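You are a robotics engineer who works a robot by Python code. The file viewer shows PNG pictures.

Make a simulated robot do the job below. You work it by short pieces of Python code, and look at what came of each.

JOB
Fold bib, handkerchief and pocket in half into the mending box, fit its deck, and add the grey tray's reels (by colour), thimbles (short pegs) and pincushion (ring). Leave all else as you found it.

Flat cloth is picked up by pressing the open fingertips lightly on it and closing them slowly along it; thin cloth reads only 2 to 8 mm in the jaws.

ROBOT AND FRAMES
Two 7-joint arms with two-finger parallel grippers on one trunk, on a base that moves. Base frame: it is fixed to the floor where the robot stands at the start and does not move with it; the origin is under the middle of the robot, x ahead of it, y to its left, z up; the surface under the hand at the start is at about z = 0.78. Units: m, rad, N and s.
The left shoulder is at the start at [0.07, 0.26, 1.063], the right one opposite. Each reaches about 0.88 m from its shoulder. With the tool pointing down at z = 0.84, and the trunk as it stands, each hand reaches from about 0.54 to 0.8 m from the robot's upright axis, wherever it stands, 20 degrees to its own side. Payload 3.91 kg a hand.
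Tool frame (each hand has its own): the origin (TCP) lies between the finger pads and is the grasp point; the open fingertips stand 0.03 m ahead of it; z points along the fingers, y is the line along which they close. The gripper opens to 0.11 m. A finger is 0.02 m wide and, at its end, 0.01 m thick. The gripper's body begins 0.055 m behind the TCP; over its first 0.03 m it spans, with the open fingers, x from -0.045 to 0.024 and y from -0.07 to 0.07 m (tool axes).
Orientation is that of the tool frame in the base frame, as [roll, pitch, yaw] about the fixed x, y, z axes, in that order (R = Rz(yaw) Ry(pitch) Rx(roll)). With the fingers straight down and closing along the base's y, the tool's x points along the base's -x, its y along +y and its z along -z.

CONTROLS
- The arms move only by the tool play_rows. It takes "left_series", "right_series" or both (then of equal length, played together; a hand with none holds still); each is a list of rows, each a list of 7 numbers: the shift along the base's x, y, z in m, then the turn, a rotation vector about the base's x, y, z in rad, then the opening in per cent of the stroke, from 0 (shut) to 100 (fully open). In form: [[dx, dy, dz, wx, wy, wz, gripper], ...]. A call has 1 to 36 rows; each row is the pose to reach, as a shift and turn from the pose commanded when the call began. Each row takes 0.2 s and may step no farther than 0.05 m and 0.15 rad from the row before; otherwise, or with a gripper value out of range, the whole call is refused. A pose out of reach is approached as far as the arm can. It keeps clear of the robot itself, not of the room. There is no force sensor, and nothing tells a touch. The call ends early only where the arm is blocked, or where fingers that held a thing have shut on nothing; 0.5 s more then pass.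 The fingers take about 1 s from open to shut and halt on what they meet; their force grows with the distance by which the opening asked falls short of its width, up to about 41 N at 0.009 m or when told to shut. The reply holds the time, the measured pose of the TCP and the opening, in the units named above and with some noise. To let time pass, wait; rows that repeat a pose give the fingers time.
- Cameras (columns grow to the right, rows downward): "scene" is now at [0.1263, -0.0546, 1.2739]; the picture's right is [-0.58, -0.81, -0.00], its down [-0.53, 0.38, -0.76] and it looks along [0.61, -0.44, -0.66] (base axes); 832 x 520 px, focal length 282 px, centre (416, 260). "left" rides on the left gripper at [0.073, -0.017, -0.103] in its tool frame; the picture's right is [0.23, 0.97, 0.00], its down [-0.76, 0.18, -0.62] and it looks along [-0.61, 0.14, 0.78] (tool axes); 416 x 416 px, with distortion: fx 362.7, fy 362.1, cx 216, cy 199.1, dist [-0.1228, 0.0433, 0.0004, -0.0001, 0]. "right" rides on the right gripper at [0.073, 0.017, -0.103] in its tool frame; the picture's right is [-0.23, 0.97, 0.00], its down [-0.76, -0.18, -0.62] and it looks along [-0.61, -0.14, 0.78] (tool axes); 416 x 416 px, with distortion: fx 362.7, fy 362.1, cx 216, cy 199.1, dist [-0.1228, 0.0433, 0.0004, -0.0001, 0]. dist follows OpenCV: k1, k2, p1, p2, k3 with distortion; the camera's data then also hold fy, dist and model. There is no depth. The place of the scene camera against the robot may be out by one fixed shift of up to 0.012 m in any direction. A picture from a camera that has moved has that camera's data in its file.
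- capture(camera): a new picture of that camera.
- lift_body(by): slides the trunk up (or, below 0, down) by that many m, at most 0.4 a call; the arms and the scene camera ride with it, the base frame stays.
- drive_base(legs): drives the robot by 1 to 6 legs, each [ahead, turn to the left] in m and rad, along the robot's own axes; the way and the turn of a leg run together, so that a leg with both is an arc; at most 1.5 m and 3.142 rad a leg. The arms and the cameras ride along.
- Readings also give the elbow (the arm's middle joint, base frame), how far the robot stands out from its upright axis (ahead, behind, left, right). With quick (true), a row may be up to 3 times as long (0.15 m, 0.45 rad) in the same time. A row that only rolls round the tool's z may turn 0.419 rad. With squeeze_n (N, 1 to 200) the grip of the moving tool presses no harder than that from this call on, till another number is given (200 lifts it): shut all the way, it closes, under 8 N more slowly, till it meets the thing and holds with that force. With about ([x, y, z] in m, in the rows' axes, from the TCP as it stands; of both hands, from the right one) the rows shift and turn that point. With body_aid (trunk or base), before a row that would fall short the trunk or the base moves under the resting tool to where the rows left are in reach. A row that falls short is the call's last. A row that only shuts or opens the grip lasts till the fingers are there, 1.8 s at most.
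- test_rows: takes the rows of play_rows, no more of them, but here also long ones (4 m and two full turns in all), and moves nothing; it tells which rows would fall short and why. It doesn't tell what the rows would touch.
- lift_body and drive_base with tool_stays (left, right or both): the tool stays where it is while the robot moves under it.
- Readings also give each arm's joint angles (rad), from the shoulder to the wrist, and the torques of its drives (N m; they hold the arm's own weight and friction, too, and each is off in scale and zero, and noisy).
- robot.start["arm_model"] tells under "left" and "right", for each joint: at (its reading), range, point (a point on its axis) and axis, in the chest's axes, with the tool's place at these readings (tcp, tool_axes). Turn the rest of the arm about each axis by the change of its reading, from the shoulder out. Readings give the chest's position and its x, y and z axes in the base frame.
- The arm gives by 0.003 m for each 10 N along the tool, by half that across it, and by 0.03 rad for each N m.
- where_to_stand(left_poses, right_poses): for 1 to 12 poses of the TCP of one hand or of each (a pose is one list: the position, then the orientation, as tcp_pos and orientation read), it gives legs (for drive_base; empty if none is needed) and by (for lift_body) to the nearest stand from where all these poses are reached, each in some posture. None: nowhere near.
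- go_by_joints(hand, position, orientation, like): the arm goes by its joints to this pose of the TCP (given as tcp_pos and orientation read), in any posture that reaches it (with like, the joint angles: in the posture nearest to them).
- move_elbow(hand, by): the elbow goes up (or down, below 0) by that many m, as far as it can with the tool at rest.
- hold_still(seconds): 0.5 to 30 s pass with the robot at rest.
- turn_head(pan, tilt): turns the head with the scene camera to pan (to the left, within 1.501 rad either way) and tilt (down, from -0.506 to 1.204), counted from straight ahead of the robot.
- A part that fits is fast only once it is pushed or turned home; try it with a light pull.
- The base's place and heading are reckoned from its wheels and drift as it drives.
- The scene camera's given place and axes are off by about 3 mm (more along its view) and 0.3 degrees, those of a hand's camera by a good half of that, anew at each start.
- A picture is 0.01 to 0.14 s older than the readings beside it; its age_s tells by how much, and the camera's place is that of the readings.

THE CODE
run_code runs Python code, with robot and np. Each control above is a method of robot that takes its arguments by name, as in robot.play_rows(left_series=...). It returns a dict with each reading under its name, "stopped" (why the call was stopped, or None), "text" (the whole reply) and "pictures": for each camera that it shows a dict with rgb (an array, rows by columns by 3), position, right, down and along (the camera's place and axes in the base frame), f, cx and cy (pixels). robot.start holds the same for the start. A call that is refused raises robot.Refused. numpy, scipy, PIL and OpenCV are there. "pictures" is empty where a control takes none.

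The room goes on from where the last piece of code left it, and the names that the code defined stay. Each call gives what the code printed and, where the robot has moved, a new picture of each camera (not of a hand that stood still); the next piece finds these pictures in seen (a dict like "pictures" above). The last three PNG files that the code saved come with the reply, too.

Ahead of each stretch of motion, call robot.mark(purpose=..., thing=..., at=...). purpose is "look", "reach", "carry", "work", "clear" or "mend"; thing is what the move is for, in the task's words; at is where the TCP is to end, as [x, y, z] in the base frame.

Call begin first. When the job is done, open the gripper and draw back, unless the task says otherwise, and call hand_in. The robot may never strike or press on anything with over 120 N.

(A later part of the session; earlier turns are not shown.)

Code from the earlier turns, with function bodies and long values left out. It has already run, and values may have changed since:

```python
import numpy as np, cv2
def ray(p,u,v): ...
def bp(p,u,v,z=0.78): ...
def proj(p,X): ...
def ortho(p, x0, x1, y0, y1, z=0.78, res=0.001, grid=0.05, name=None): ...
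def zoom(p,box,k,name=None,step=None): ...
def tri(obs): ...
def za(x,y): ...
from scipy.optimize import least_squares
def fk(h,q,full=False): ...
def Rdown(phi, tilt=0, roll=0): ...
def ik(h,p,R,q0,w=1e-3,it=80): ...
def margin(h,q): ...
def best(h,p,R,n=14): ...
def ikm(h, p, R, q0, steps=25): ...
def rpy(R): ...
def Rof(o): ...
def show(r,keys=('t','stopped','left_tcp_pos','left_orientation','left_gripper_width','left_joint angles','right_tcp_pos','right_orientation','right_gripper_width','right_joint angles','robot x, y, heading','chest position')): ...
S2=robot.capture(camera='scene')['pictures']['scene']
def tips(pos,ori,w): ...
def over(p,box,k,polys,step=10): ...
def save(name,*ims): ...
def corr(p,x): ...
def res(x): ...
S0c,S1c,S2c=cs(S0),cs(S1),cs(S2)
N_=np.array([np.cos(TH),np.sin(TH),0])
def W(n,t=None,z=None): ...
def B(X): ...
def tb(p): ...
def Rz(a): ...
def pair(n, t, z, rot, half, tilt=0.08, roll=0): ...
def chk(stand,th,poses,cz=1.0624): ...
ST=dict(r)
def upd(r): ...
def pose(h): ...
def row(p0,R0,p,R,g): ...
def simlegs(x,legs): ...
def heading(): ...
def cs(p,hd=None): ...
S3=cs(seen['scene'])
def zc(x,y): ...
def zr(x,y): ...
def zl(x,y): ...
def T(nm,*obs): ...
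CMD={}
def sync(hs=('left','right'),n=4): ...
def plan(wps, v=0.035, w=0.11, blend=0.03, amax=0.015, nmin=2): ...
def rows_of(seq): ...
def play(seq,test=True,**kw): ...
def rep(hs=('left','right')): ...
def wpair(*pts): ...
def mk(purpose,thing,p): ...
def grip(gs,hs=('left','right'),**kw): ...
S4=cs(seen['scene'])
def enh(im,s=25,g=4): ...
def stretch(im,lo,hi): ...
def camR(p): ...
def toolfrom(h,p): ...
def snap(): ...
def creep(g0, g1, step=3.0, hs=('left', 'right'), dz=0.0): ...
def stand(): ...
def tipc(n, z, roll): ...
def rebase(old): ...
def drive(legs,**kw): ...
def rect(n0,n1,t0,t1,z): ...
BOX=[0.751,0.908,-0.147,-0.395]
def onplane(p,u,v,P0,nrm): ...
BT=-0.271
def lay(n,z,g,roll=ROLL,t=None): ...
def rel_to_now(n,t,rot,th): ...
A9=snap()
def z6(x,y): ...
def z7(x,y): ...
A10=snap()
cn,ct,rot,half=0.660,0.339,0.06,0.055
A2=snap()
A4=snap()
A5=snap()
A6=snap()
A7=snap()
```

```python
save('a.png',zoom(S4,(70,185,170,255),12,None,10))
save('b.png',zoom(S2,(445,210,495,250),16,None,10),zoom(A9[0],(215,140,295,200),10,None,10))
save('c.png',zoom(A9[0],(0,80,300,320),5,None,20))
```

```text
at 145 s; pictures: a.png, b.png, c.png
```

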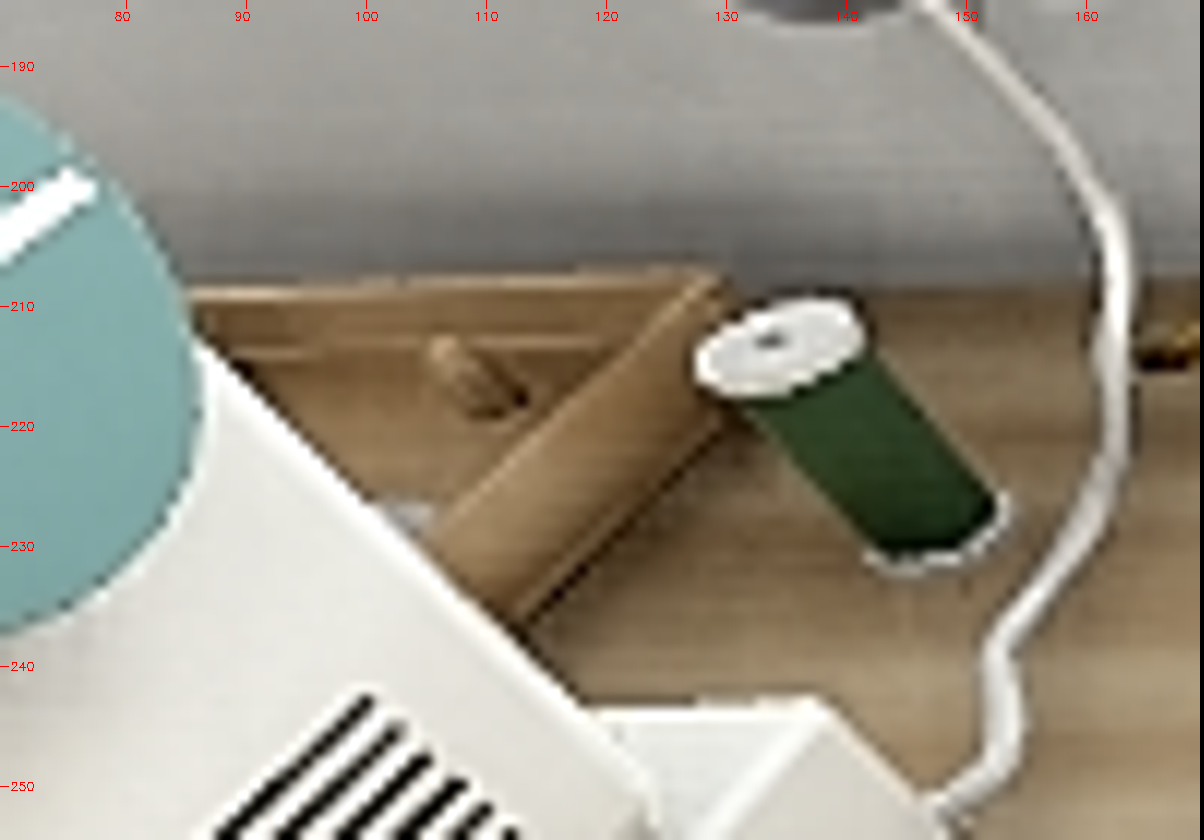

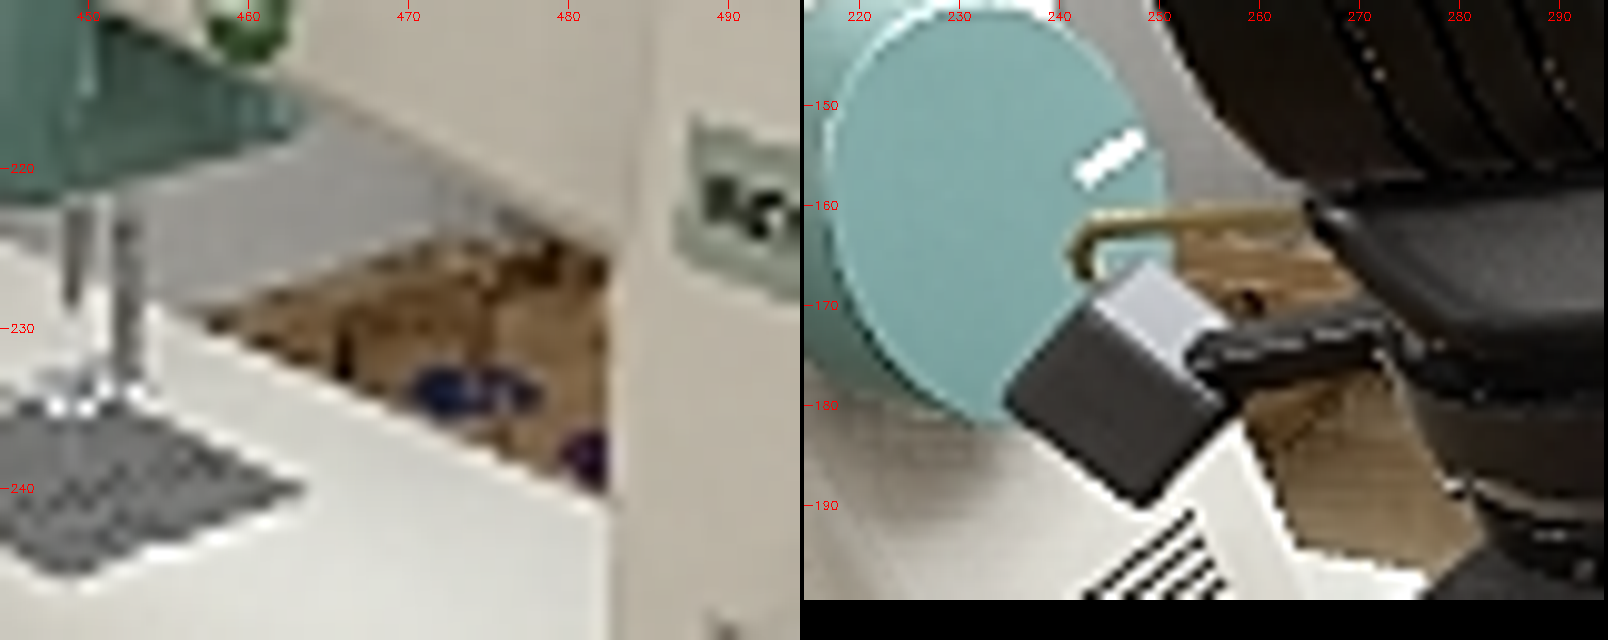

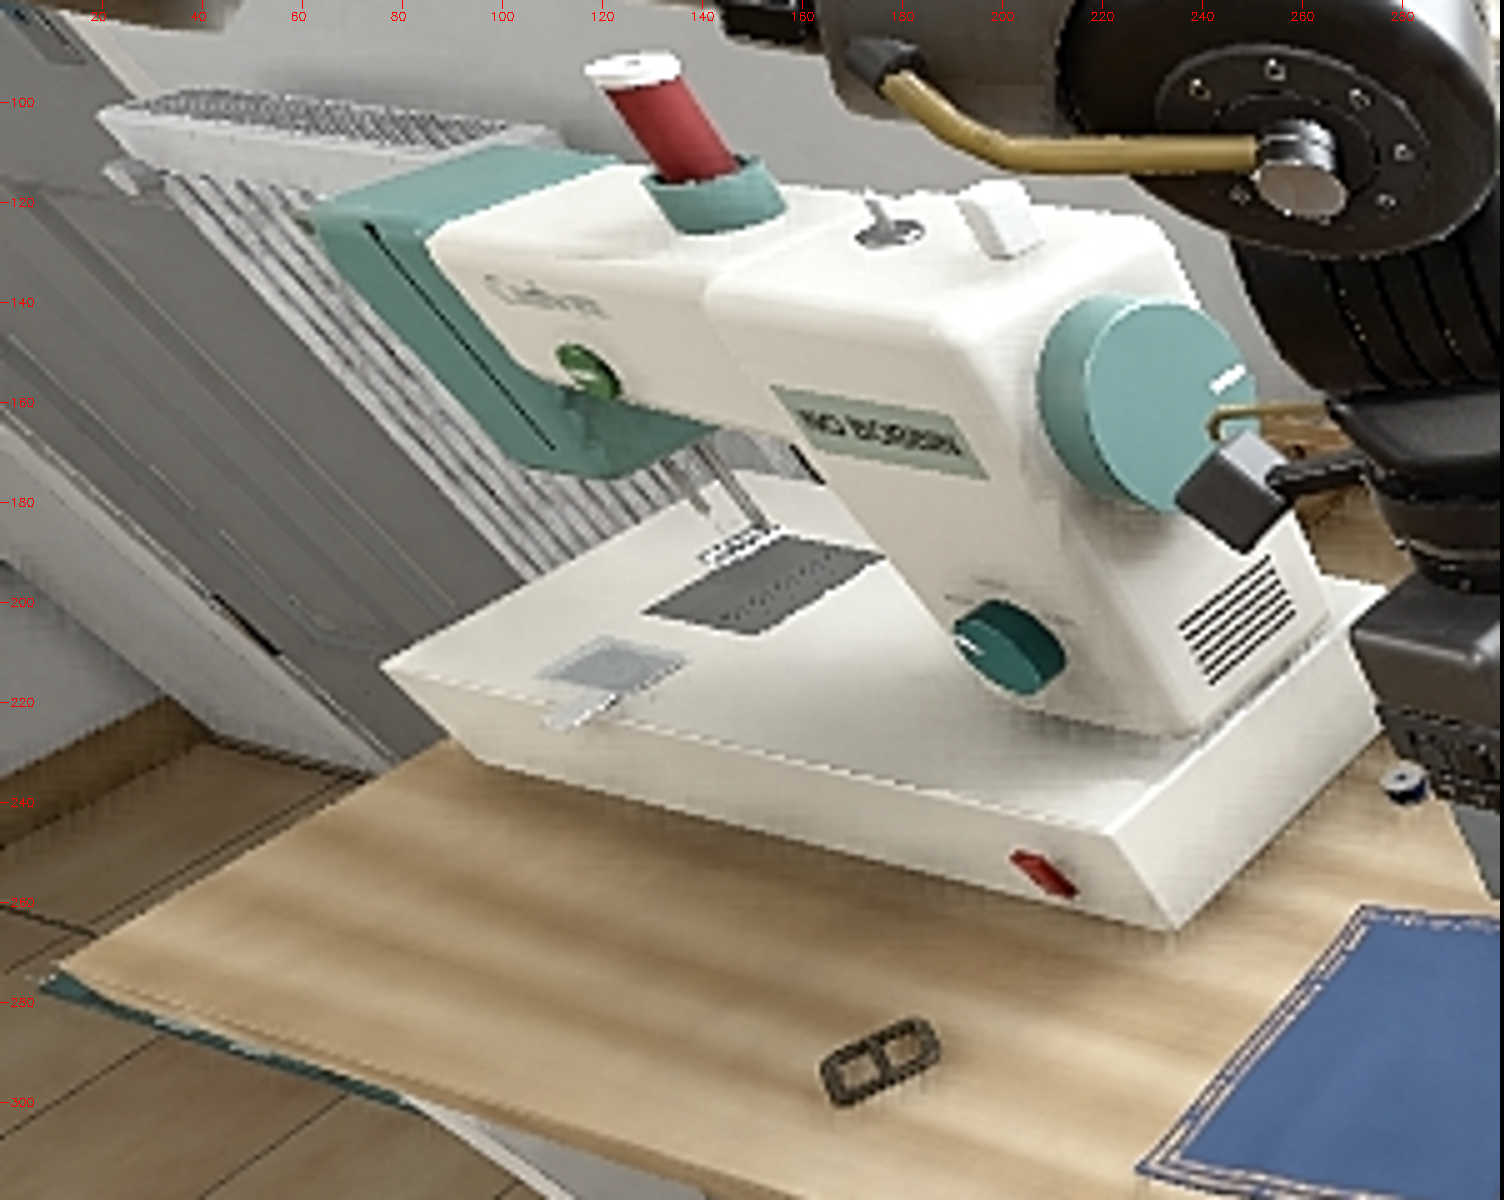

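```python
def Bp(p,u,v,z): return np.round(B(bp(p,u,v,z)),3)
print('table end',Bp(A9[0],12,272,.78),Bp(A9[0],90,227,.78))
print('table back',Bp(S4,145,208,.78),Bp(S3,450,192,.78))
print('machine LF',Bp(A9[0],97,232,.78),Bp(A9[0],76,212,.833),'RB',Bp(S4,138,243,.833),'LB',Bp(S2c,446,224.5,.833))
print('deck bottom R edge',Bp(S4,112,236.5,.78),Bp(S4,130,220,.78))
for z in(0.80,0.81,0.82): print(z,'deck top R',Bp(S4,128,207.5,z),Bp(S4,105,230,z),'L',Bp(S2c,456,229.5,z),Bp(S2c,472,224.5,z),Bp(S1c,2,251,z),Bp(S1c,25,233,z))
print('green spool',Bp(S4,147,228,.78))
print('blue spot',Bp(S2c,474,234,.79),Bp(S1c,37,244.5,.79))
T('head top LF',(A9[0],62,121),(S2c,438,188))
T('head top LB',(A9[0],100,109),(S2c,455,183.5))
T('top RB',(A9[0],230,124),(S2c,545,205),(S1c,102,164))
print('floor: wall',Bp(S2c,300,242,0),Bp(S2c,330,235,0),Bp(A9[0],42,227,0),Bp(A9[0],73,234,0),Bp(A9[0],1,250,0))
print('leg',Bp(S2c,391,394,0),'shelf leg',Bp(S2c,263,276,0),'mat',Bp(S2c,313,258,0),Bp(S2c,349,299,0))
print('sill',Bp(S2c,560,190,1.05),Bp(S2c,560,190,1.0));T('sill corner',(S2c,561,186),(S1c,116,127),(S3,95,113))
T('radiator',(A9[0],19,103),(A10[0],197,76))
save('a.png',zoom(S2,(180,20,480,330),4,None,20))
```

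```text
table end [0.535 0.971 0.78 ] [0.704 0.969 0.78 ]
table back [1.127 0.649 0.78 ] [ 1.144 -0.25   0.78 ]
machine LF [0.694 0.93  0.78 ] [0.703 0.956 0.833] RB [0.907 0.504 0.833] LB [0.924 0.963 0.833]
deck bottom R edge [1.002 0.66  0.78 ] [1.071 0.657 0.78 ]
0.8 deck top R [1.103 0.667 0.8  ] [1.004 0.664 0.8  ] L [0.976 0.951 0.8  ] [1.08 0.95 0.8 ] [0.971 0.923 0.8  ] [1.056 0.927 0.8  ]
0.81 deck top R [1.087 0.651 0.81 ] [0.991 0.647 0.81 ] L [0.959 0.934 0.81 ] [1.06  0.933 0.81 ] [0.954 0.904 0.81 ] [1.037 0.907 0.81 ]
0.82 deck top R [1.072 0.635 0.82 ] [0.978 0.631 0.82 ] L [0.941 0.917 0.82 ] [1.041 0.916 0.82 ] [0.936 0.884 0.82 ] [1.017 0.888 0.82 ]
green spool [1.031 0.589 0.78 ]
blue spot [1.021 0.882 0.79 ] [1.    0.872 0.79 ]
head top LF [0.7729 0.856  1.0393] [[0.0, 0.1], [-0.0, -0.1]]
head top LB [0.8465 0.8471 1.0435] [[-0.7, -1.1], [-0.1, 0.6]]
top RB [0.8578 0.5003 1.0423] [[-0.0, -1.3], [-0.0, 2.9], [-3.5, -2.4]]
floor: wall [0.793 3.085 0.   ] [1.126 3.07  0.   ] [1.134 2.921 0.   ] [1.14  2.629 0.   ] [0.896 2.904 0.   ]
leg [0.577 0.938 0.   ] shelf leg [0.316 2.572 0.   ] mat [0.777 2.637 0.   ] [0.763 1.814 0.   ]
sill [1.046 0.561 1.05 ] [1.24  0.654 1.   ]
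sill corner [1.1523 0.6097 1.034 ] [[0.5, 1.0], [-0.7, 1.1], [-1.6, -2.7]]
radiator [1.0915 1.749  0.9055] [[0.3, 0.5], [-0.1, -0.4]]
at 145 s; pictures: a.png
```

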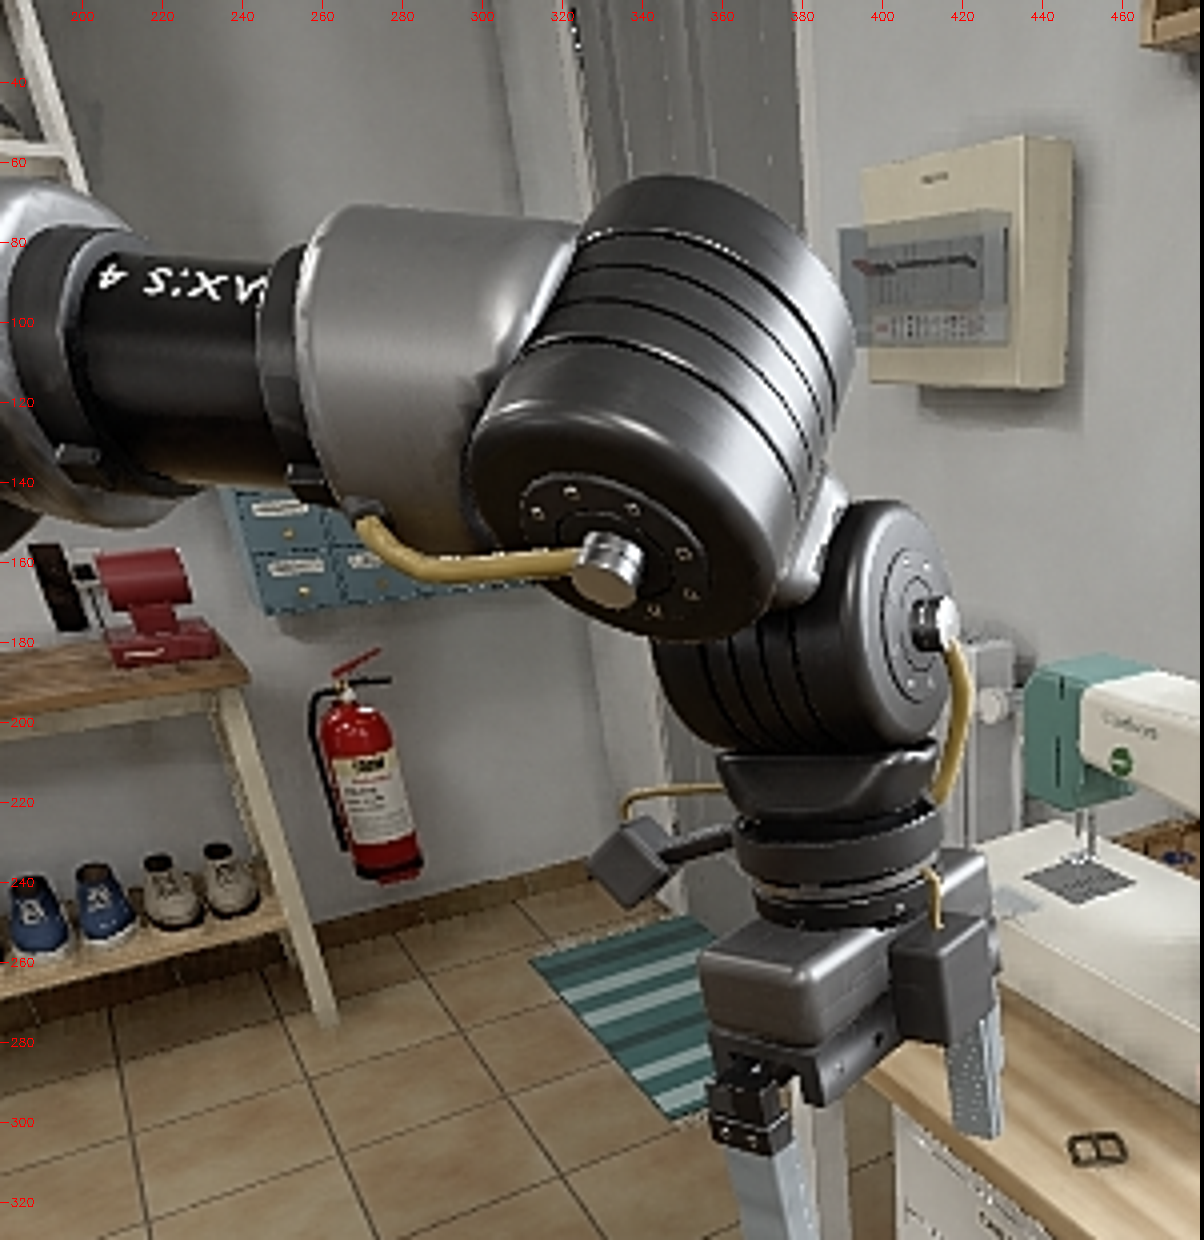

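```python
def relpose(x,y,z,phi,tilt=0,roll=0):
    c=np.array(ST['chest position']);hd=heading()
    return np.array([c[0],c[1],0])+Rz(hd)@np.array([x,y,z]),Rdown(phi+hd,tilt,roll)
mk('clear','pocket',relpose(0.40,-0.20,1.03,0)[0])
w=wpair(lay(0.785,0.90,20,-0.3))
w['left'].append((*relpose(0.38,0.20,1.03,np.pi/2),40));w['right'].append((*relpose(0.40,-0.20,1.03,-1.2),60))
r=play(plan(w,v=0.035,amax=0.01));rep()
A11=snap()
def lift(by):
    old=np.array(ST['chest position']);r=upd(robot.lift_body(by=float(by)));d=np.array(ST['chest position'])-old
    for h in CMD: CMD[h]=(0.5*(CMD[h][0]+[0,0,d[2]]+pose(h)[0]),CMD[h][1])
    return r
mk('reach','deck',W(1.01,0.785,0.84))
r=lift(0.12);print(r['text'])
save('a.png',over(A11[0],(330,190,530,320),7,[]))
```

```text
left B [0.6542 0.0351 1.0299] err [-0.9 -0.9 -0.1] rot [-0.001 -0.001 -0.002] w 0.0426 q [2.454, 0.557, -1.85, 2.264, -1.234, 0.698, 1.719] tq [13.12, -2.24, 5.51, -4.38, -0.14, -0.13, -0.15]
right B [ 0.6043 -0.3619  1.0299] err [-0.6 -0.6 -0.1] rot [-0.003 -0.005 -0.002] w 0.0655 q [2.513, 0.517, -1.997, 2.196, -1.15, 0.689, 1.285] tq [15.01, -2.62, 5.59, -4.91, -0.13, -0.04, -0.12]
t: 150.6
left_tcp_pos: [0.6236, -0.2039, 1.1492]
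left_orientation: [3.14, 0.0, 1.025]
left_gripper_width: 0.0426
left_joint angles: [2.457, 0.555, -1.857, 2.262, -1.23, 0.696, 1.719]
left_joint torques: [13.32, -2.99, 5.81, -4.44, -0.15, -0.08, -0.19]
left_elbow: [0.668, 0.044, 1.438]
right_tcp_pos: [0.4329, -0.5557, 1.1494]
right_orientation: [-3.138, -0.002, -1.747]
right_gripper_width: 0.0655
right_joint angles: [2.513, 0.515, -1.998, 2.197, -1.148, 0.689, 1.285]
right_joint torques: [15.71, -2.22, 6.33, -5.18, -0.15, 0.02, -0.13]
right_elbow: [0.217, -0.684, 1.453]
trunk travel left (down, up): [-0.692, 0.248]
robot x, y, heading: [0.1923, -0.1785, -0.546]
stands out: [0.46, 0.28, 0.51, 0.5]
chest position: [0.1954, -0.1773, 1.1825]
chest axes: [[0.8549, -0.5188, -0.0006], [0.5188, 0.8549, 0.0], [0.0005, -0.0003, 1.0]]
head pan, tilt: [-0.101, 0.801]
at 151 s; pictures: scene, right, left, a.png
```

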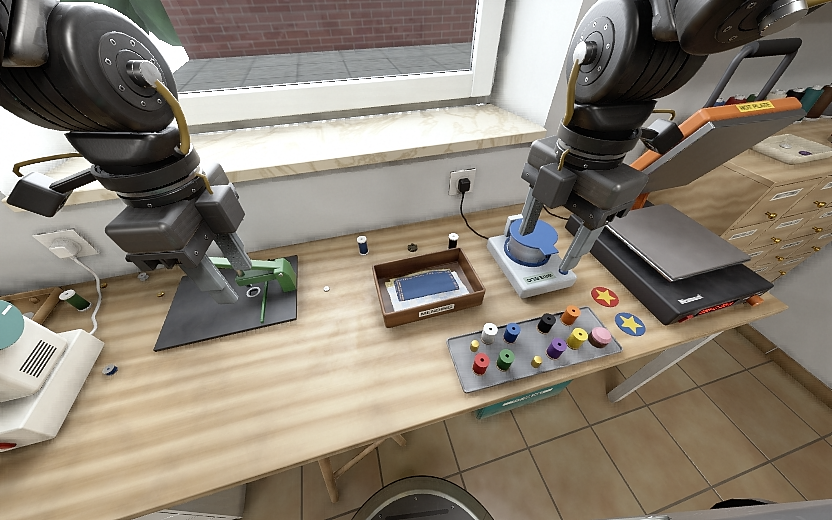

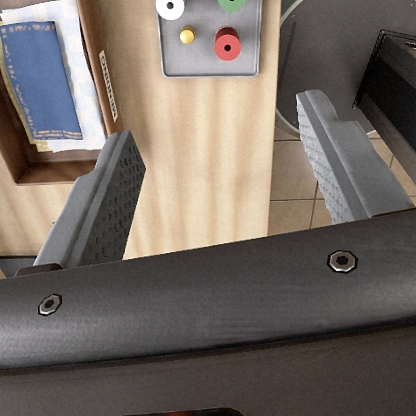

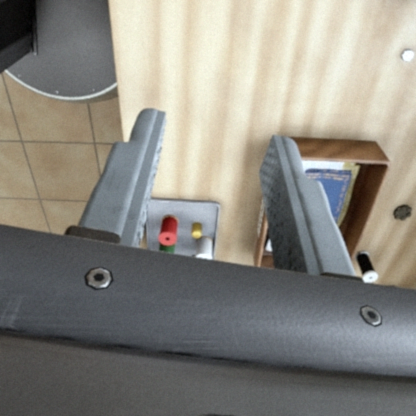

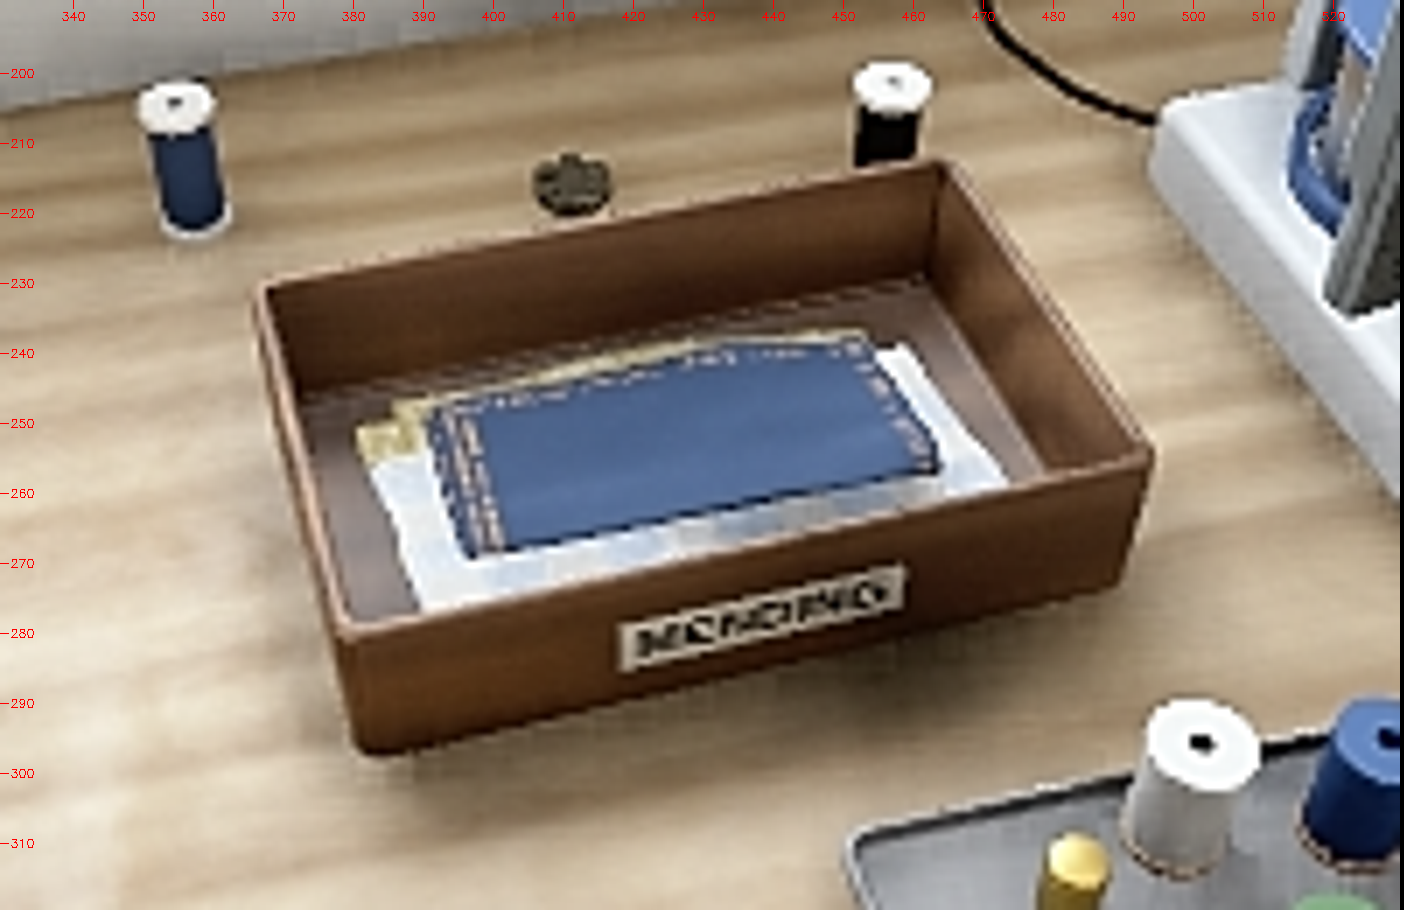

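```python
A12=snap()
r=drive([[0,2.03-stand()[1]]])
```

```text
stand [ 0.2455 -0.0944] 2.0377
at 156 s; pictures: scene, right, left
```

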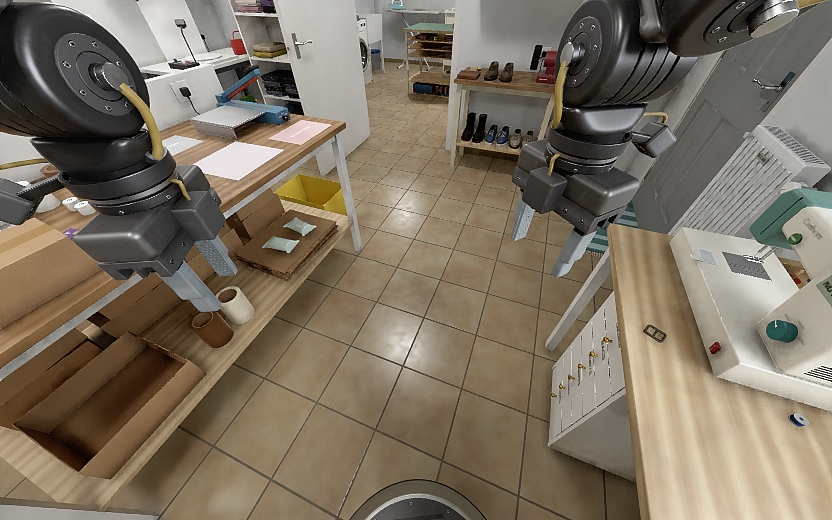

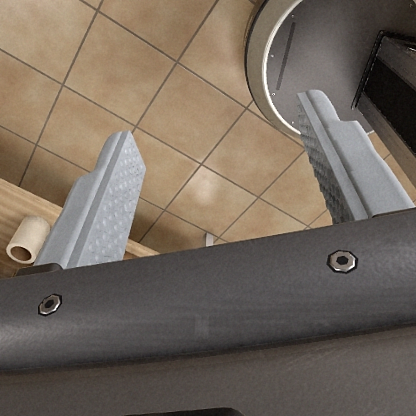

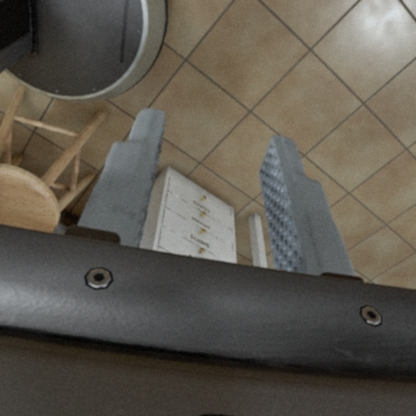

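```python
A13=snap();C=A13[0]
print('pack leg',Bp(C,358,252,0),'top corner',Bp(C,346,124,0.8),Bp(C,346,124,0.9),Bp(C,0,370,0.8),Bp(C,0,370,0.9))
print('bench leg',Bp(C,550,349,0),'cab',Bp(C,549,446,0),'corner',Bp(C,609,226,0.78))
im=ortho(tb(C),-1.0,1.2,-0.2,2.2,z=0,res=0.002,grid=0.2)
f=least_squares(lambda v:100*(simlegs([0.2455,-0.0944,2.0377],[[v[0],v[1]],[0.55,0],[v[2],v[3]]])-[0.54,1.31,-0.4]).tolist()[0:3] if False else np.r_[100*(simlegs([0.2455,-0.0944,2.0377],[[v[0],v[1]],[v[4],0],[v[2],v[3]]])-[0.54,1.31,-0.4]),10*(v[1]+0.47),10*(v[0]-0.85)],[0.8,-0.5,0.7,-1.9,0.2])
v=f.x;print(v);legs=[[v[0],v[1]],[v[4],0],[v[2],v[3]]]
x=np.array([0.2455,-0.0944,2.0377])
for a,th in legs:
    for k in range(6):
        x=simlegs(x,[[a/6,th/6]]);cv2.circle(im,(int((2.2-x[1])/0.002),int((1.2-x[0])/0.002)),140,(0,0,255),1)
        print(np.round(x,2),'leg',round(np.hypot(x[0]-0.577,x[1]-0.938),2),'stool',round(np.hypot(x[0]-0.548,x[1]-0.15),2))
save('a.png',im)
```

```text
pack leg [-0.709  1.215  0.   ] top corner [-0.743  1.383  0.8  ] [-0.585  1.152  0.9  ] [-0.72  -0.047  0.8  ] [-0.566 -0.033  0.9  ]
bench leg [0.585 0.933 0.   ] cab [0.602 0.478 0.   ] corner [0.52  0.963 0.78 ]
[ 0.85       -0.47        0.69004659 -1.9677      0.26283016]
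[0.19 0.03 1.96] leg 0.98 stool 0.38
[0.14 0.17 1.88] leg 0.89 stool 0.41
[0.1 0.3 1.8] leg 0.79 stool 0.47
[0.07 0.44 1.72] leg 0.71 stool 0.56
[0.06 0.58 1.65] leg 0.63 stool 0.66
[0.05 0.73 1.57] leg 0.57 stool 0.76
[0.05 0.77 1.57] leg 0.55 stool 0.79
[0.05 0.81 1.57] leg 0.54 stool 0.83
[0.05 0.86 1.57] leg 0.53 stool 0.86
[0.05 0.9  1.57] leg 0.53 stool 0.9
[0.05 0.94 1.57] leg 0.52 stool 0.94
[0.05 0.99 1.57] leg 0.53 stool 0.97
[0.07 1.1  1.24] leg 0.53 stool 1.06
[0.13 1.2  0.91] leg 0.52 stool 1.13
[0.21 1.28 0.58] leg 0.5 stool 1.18
[0.31 1.33 0.26] leg 0.47 stool 1.2
[ 0.43  1.34 -0.07] leg 0.43 stool 1.19
[ 0.54  1.31 -0.4 ] leg 0.37 stool 1.16
at 156 s; pictures: a.png
```

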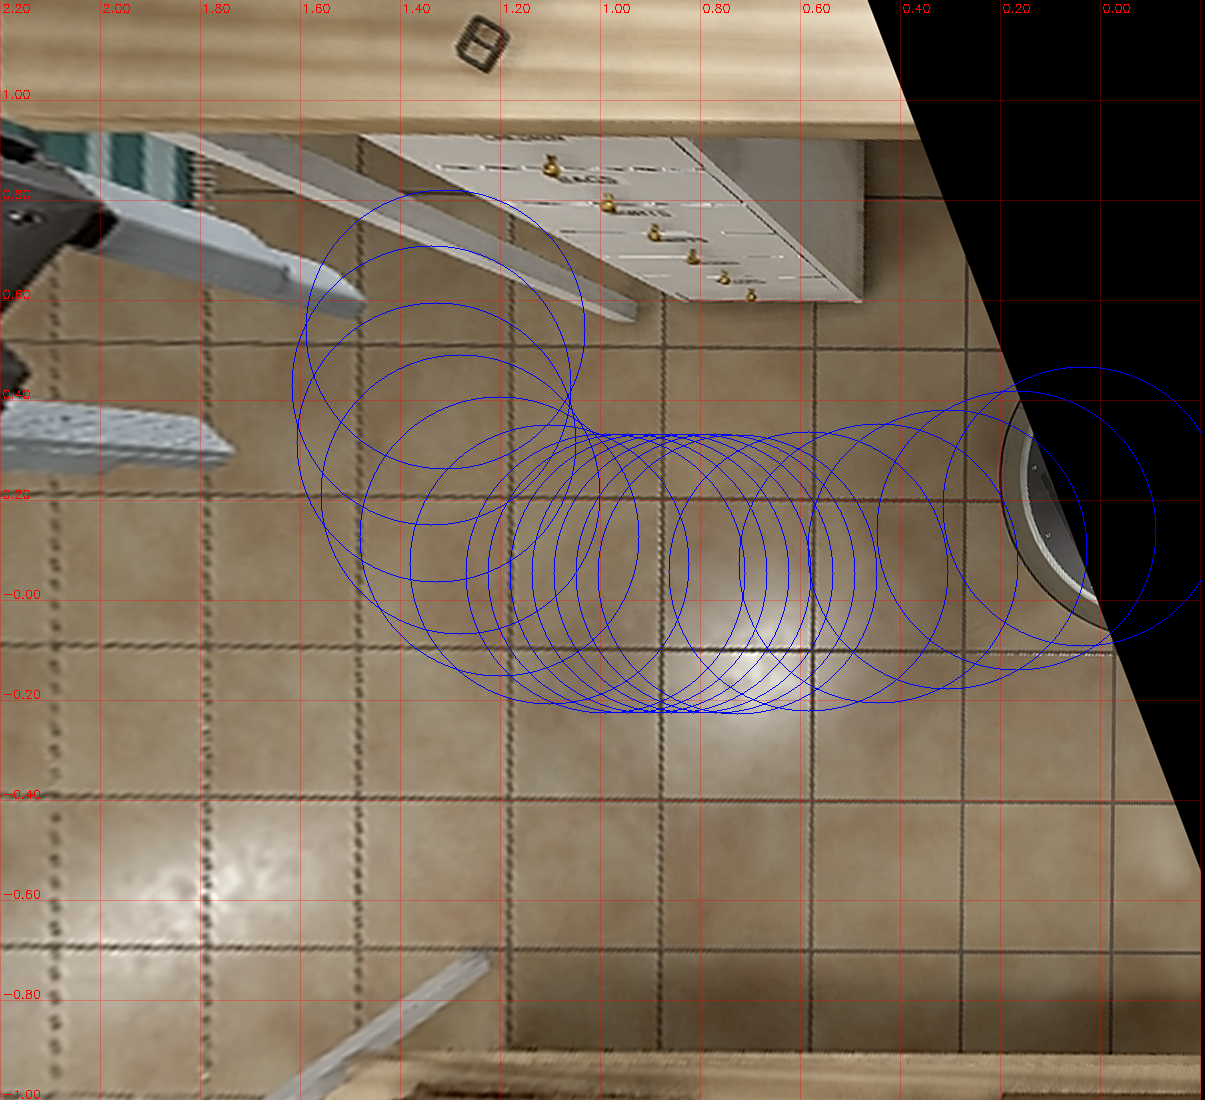

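```python
x0=[*stand()[0],stand()[1]]
f=least_squares(lambda v:100*(simlegs(x0,[[0.6,-0.55],[v[0],0],[v[1],v[2]]])-[0.54,1.31,-0.4]),[0.5,0.6,-1.9]);v=f.x;print(v)
legs=[[0.6,-0.55],[v[0],0],[v[1]*0.75,v[2]*0.75]]
x=np.array(x0)
for a,th in legs+[[v[1]*0.25,v[2]*0.25]]:
    for k in range(3):
        x=simlegs(x,[[a/3,th/3]]);print(np.round(x,2),'leg',round(np.hypot(x[0]-0.577,x[1]-0.938),2),'stool',round(np.hypot(x[0]-0.548,x[1]-0.15),2))
r=upd(robot.turn_head(pan=-0.4,tilt=0.75))
r=drive(legs)
```

```text
[ 0.6090325   0.48631571 -1.88774851]
[0.17 0.09 1.85] leg 0.94 stool 0.38
[0.13 0.29 1.67] leg 0.79 stool 0.44
[0.13 0.49 1.49] leg 0.63 stool 0.54
[0.15 0.69 1.49] leg 0.49 stool 0.67
[0.17 0.89 1.49] leg 0.41 stool 0.83
[0.18 1.09 1.49] leg 0.42 stool 1.01
[0.22 1.21 1.02] leg 0.45 stool 1.11
[0.31 1.29 0.54] leg 0.45 stool 1.17
[0.42 1.33 0.07] leg 0.42 stool 1.19
[ 0.46  1.33 -0.09] leg 0.41 stool 1.18
[ 0.5   1.32 -0.24] leg 0.39 stool 1.17
[ 0.54  1.31 -0.4 ] leg 0.37 stool 1.16
stand [0.4134 1.3441] 0.0719
at 168 s; pictures: scene, right, left
```

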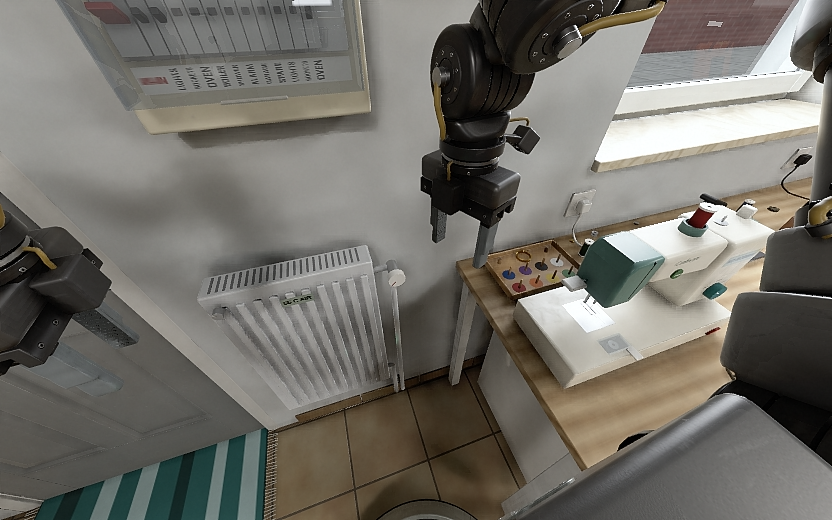

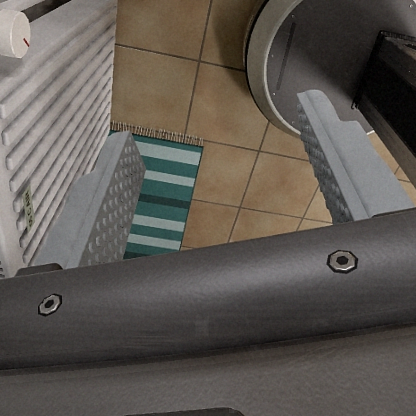

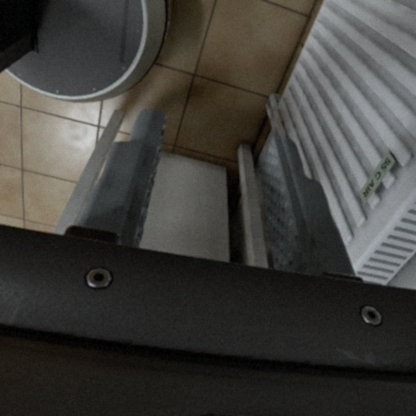

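```python
A14=snap();C=A14[0]
zoom(C,(470,220,610,320),10,'a.png',10)
ortho(tb(C),0.8,1.2,0.55,1.05,z=0.795,res=0.0005,name='b.png')
print('wall floor',Bp(C,300,420,0),Bp(C,440,375,0),'leg back',Bp(C,455,384,0),'table corner',Bp(C,457,262,.78),'end',Bp(C,580,468,.78))
def onn(p,u,v,n): return np.round(B(onplane(p,u,v,W(n,0,0),N_)),3)
for n in(1.08,1.12): print('fuse',onn(C,150,133,n),onn(C,370,113,n))
T('fuse BL',(C,135,112),(S2c,395,115));T('fuse BR',(C,369,92),(S2c,435,117))
print(np.round(B(C['position']),3))
```

```text
wall floor [ 1.138  1.681 -0.   ] [1.128 1.008 0.   ] leg back [1.062 0.956 0.   ] table corner [1.124 1.001 0.78 ] end [0.572 1.019 0.78 ]
fuse [1.08  1.557 1.244] [1.08  1.235 1.242]
fuse [1.12  1.574 1.233] [1.12  1.228 1.231]
fuse BL [1.0717 1.5591 1.2615] [[3.2, 10.2], [0.6, -2.5]]
fuse BR [1.0792 1.2344 1.2605] [[0.2, 9.3], [0.7, -3.1]]
[0.556 1.33  1.388]
at 168 s; pictures: a.png, b.png
```

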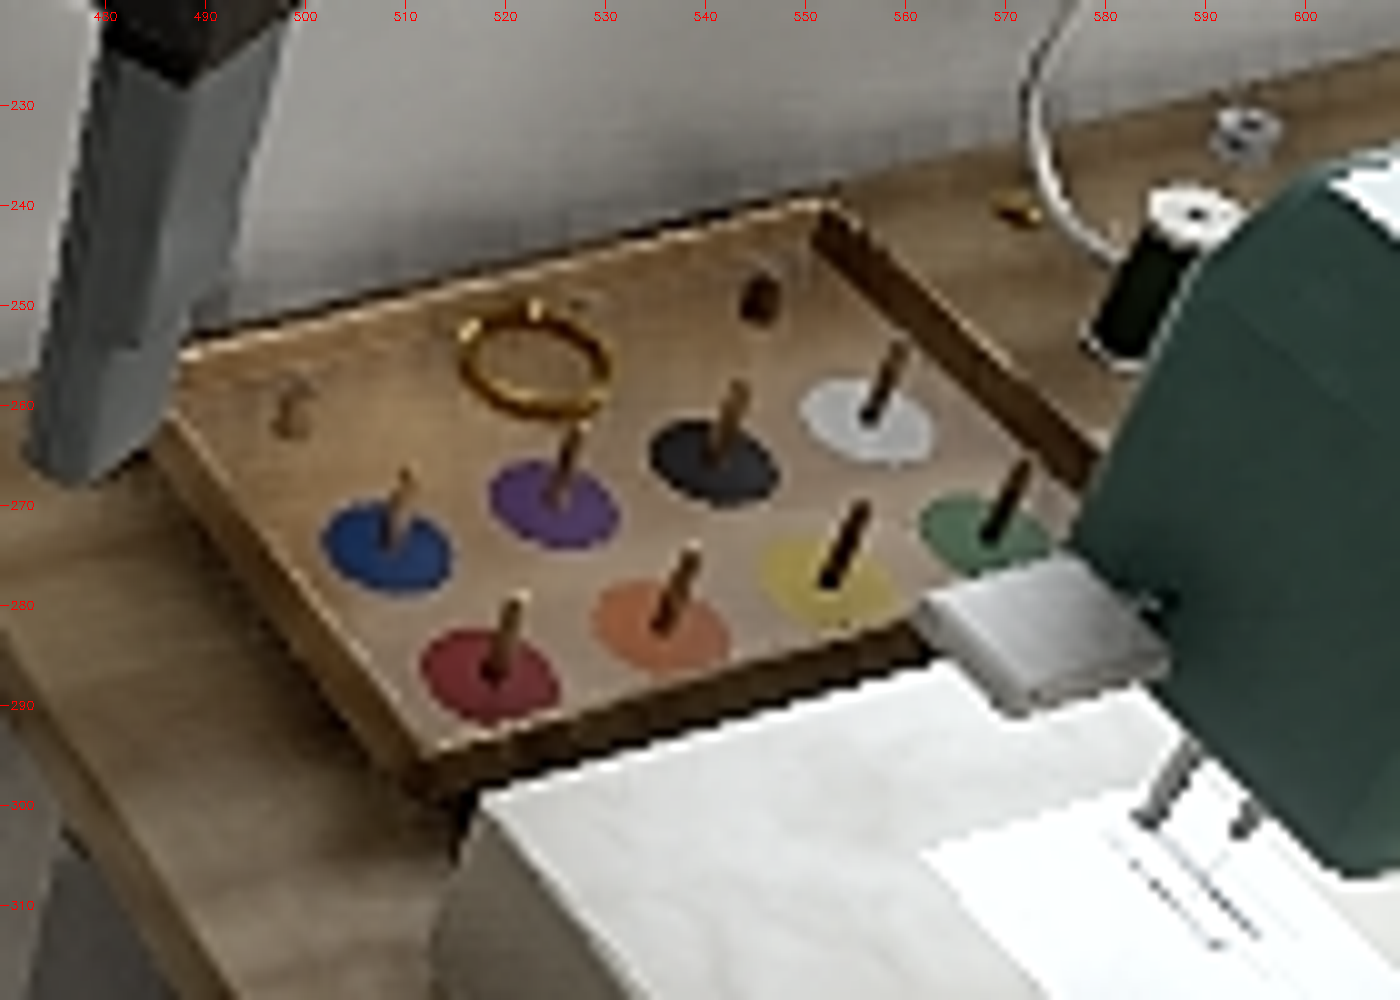

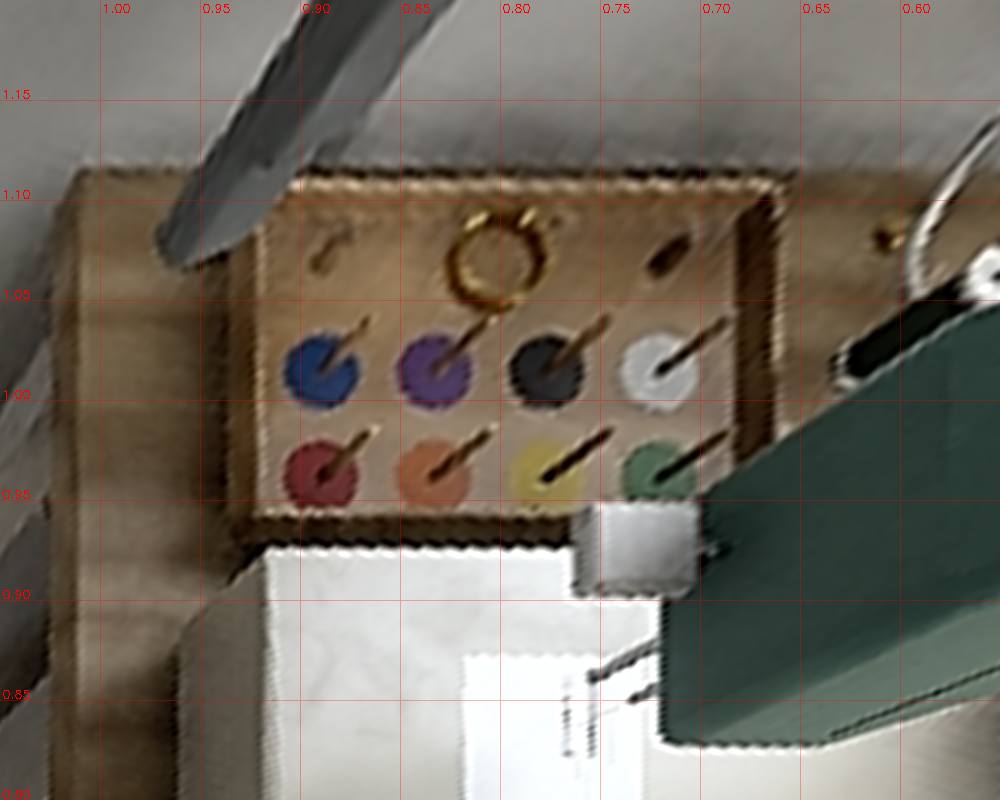

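```python
print('head top',Bp(C,601,237.5,1.042),Bp(C,645,263,1.042),'spool',Bp(C,708,207,1.099),'base LB',Bp(C,517.5,299,.833),'LF',Bp(C,567,385,.833))
for z in(0.9,0.93,0.96): print('lever',z,Bp(C,561,280,z),Bp(C,571,291,z),Bp(C,576,275.5,z),Bp(C,586,286,z))
zoom(C,(540,190,780,340),6,'a.png',10)
def armpts(h,q,stand_,th,cz):
    T_c,Rt,pts,axs=fk(h,q,True);M=Rz(th);o=np.array([stand_[0],stand_[1],cz])
    return [o+M@a for a in(pts[1],pts[3],pts[4],pts[5],T_c,T_c+Rt@np.array([0.085,0.017 if h=='right' else -0.017,-0.11]))]
st=(0.545,1.3225);th=-0.4;cz=1.1825
for lean in(0,-0.15,-0.25):
  for z in(0.835,0.95):
    R=Rdown(0,lean);p=np.array([1.014,0.805,z])
    q,e=ikm('right',Rz(-th)@(p-[st[0],st[1],cz]),Rz(-th)@R,np.array([2.0,0.2,-2.2,1.5,-0.8,0.4,-0.5]))
    print(lean,z,round(e,4),round(margin('right',q),2),np.round(q,2));print('   ',[list(np.round(a,3).tolist()) for a in armpts('right',q,st,th,cz)])
for p in([0.27,0.33,-0.03],[0.28,0.25,-0.1],[0.25,0.4,-0.1]):
    q,e=ikm('left',p,Rdown(np.pi/2),np.array(ST['left_joint angles']))
    print(p,round(e,4),round(margin('left',q),2),np.round(q,2));print('   ',[list(np.round(a,3).tolist()) for a in armpts('left',q,st,th,cz)])
```

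```text
head top [0.852 0.845 1.042] [0.769 0.827 1.042] spool [0.812 0.663 1.099] base LB [0.902 0.943 0.833] LF [0.686 0.974 0.833]
lever 0.9 [0.877 0.86  0.9  ] [0.842 0.861 0.9  ] [0.878 0.816 0.9  ] [0.843 0.818 0.9  ]
lever 0.93 [0.857 0.889 0.93 ] [0.824 0.89  0.93 ] [0.858 0.848 0.93 ] [0.825 0.85  0.93 ]
lever 0.96 [0.837 0.918 0.96 ] [0.806 0.919 0.96 ] [0.838 0.879 0.96 ] [0.807 0.881 0.96 ]
0 0.835 0.0001 0.38 [ 1.65  0.39 -2.15  1.13 -1.09  0.29 -1.18]
    [[0.508, 1.056, 1.183], [0.792, 0.804, 1.193], [1.005, 0.826, 1.099], [1.014, 0.805, 1.025], [1.014, 0.805, 0.835], [1.099, 0.788, 0.945]]
0 0.95 0.0001 0.32 [ 1.9   0.4  -2.24  1.24 -1.15  0.46 -1.13]
    [[0.508, 1.056, 1.183], [0.778, 0.808, 1.281], [0.999, 0.836, 1.21], [1.014, 0.805, 1.14], [1.014, 0.805, 0.95], [1.099, 0.788, 1.06]]
-0.15 0.835 0.0001 0.45 [ 1.63  0.52 -2.04  1.31 -1.01  0.1  -1.15]
    [[0.508, 1.056, 1.183], [0.758, 0.771, 1.187], [0.971, 0.812, 1.099], [0.986, 0.805, 1.023], [1.014, 0.805, 0.835], [1.082, 0.788, 0.956]]
-0.15 0.95 0.0001 0.39 [ 1.9   0.52 -2.14  1.41 -1.08  0.27 -1.06]
    [[0.508, 1.056, 1.183], [0.745, 0.775, 1.276], [0.964, 0.823, 1.21], [0.986, 0.805, 1.138], [1.014, 0.805, 0.95], [1.082, 0.788, 1.071]]
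-0.25 0.835 0.0001 0.51 [ 1.59  0.6  -1.97  1.4  -0.96 -0.02 -1.15]
    [[0.508, 1.056, 1.183], [0.736, 0.752, 1.178], [0.948, 0.804, 1.094], [0.967, 0.805, 1.019], [1.014, 0.805, 0.835], [1.069, 0.788, 0.963]]
-0.25 0.95 0.0001 0.43 [ 1.88  0.6  -2.08  1.51 -1.03  0.15 -1.04]
    [[0.508, 1.056, 1.183], [0.724, 0.756, 1.268], [0.942, 0.815, 1.207], [0.967, 0.805, 1.134], [1.014, 0.805, 0.95], [1.069, 0.788, 1.078]]
[0.27, 0.33, -0.03] 0.0285 0.03 [ 2.94  0.9  -2.23  2.48 -1.27  0.89  1.44]
    [[0.711, 1.535, 1.182], [0.885, 1.766, 1.428], [0.896, 1.533, 1.407], [0.952, 1.517, 1.356], [0.943, 1.518, 1.166], [0.965, 1.602, 1.276]]
[0.28, 0.25, -0.1] 0.0538 0.03 [ 2.8   0.45 -2.54  2.48 -0.64  0.6   1.74]
    [[0.711, 1.535, 1.182], [0.897, 1.618, 1.503], [0.922, 1.437, 1.357], [0.954, 1.416, 1.289], [0.939, 1.423, 1.1], [0.965, 1.504, 1.211]]
[0.25, 0.4, -0.1] 0.0492 0.03 [ 2.94  1.12 -2.5   2.48 -1.44  0.66  1.14]
    [[0.711, 1.535, 1.182], [0.897, 1.818, 1.354], [0.946, 1.589, 1.345], [0.988, 1.591, 1.28], [0.972, 1.59, 1.091], [0.999, 1.675, 1.199]]
at 168 s; pictures: a.png
```

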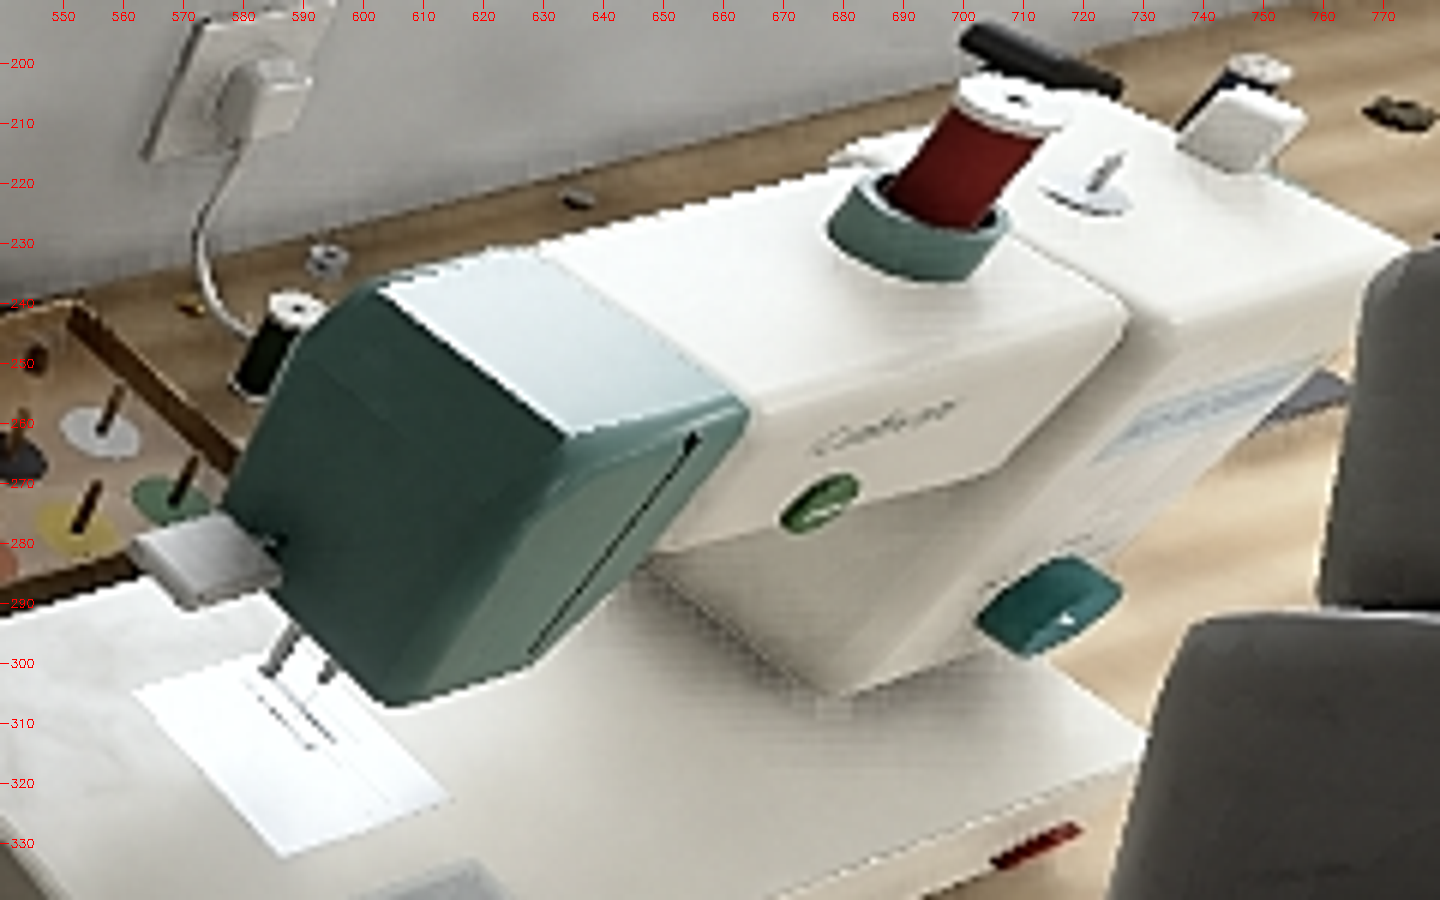

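```python
x0=[*stand()[0],stand()[1]]
for leg in([0.08,-0.45],[0.10,-0.5],[0.09,-0.55]):
    x=simlegs(x0,[leg]);print(leg,np.round(x,3),'legdist',round(np.hypot(x[0]-0.56,x[1]-0.96),3))
    print('  left',[np.round(a,3).tolist() for a in armpts('left',np.array(ST['left_joint angles']),x[:2],x[2],1.1825)[1:4]])
    for cz in(1.1825,1.23):
        R=Rdown(0,-0.2);p=np.array([1.014,0.805,0.83])
        q,e=ikm('right',Rz(-x[2])@(p-[x[0],x[1],cz]),Rz(-x[2])@R,np.array([2.0,0.2,-2.2,1.5,-0.8,0.4,-0.5]))
        print('  ',cz,round(e,4),round(margin('right',q),2),np.round(q,2),[np.round(a,3).tolist() for a in armpts('right',q,x[:2],x[2],cz)[1:3]])
```

```text
[0.08, -0.45] [ 0.492  1.332 -0.378] legdist 0.378
  left [[0.922, 1.629, 1.438], [0.875, 1.403, 1.399], [0.918, 1.378, 1.34]]
   1.1825 0.0001 0.48 [ 1.57  0.45 -2.01  1.06 -0.99  0.15 -1.26] [[0.737, 0.805, 1.17], [0.958, 0.816, 1.091]]
   1.23 0.0001 0.51 [ 1.46  0.42 -1.96  0.95 -0.96  0.12 -1.34] [[0.742, 0.815, 1.179], [0.959, 0.814, 1.091]]
[0.1, -0.5] [ 0.511  1.327 -0.428] legdist 0.37
  left [[0.955, 1.602, 1.438], [0.897, 1.379, 1.399], [0.938, 1.351, 1.34]]
   1.1825 0.0001 0.48 [ 1.58  0.42 -2.01  1.11 -0.99  0.13 -1.24] [[0.739, 0.797, 1.172], [0.958, 0.815, 1.091]]
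   1.23 0.0001 0.51 [ 1.47  0.39 -1.96  1.   -0.96  0.09 -1.31] [[0.743, 0.806, 1.18], [0.959, 0.812, 1.092]]
[0.09, -0.55] [ 0.5    1.326 -0.478] legdist 0.371
  left [[0.958, 1.579, 1.438], [0.888, 1.359, 1.399], [0.929, 1.33, 1.34]]
   1.1825 0.0001 0.47 [ 1.56  0.29 -2.02  0.94 -0.99  0.2  -1.3 ] [[0.735, 0.822, 1.165], [0.957, 0.82, 1.09]]
   1.23 0.0001 0.5 [ 1.45  0.25 -1.97  0.81 -0.97  0.17 -1.38] [[0.74, 0.834, 1.173], [0.959, 0.818, 1.091]]
at 168 s; pictures: none, as the robot has not moved
```

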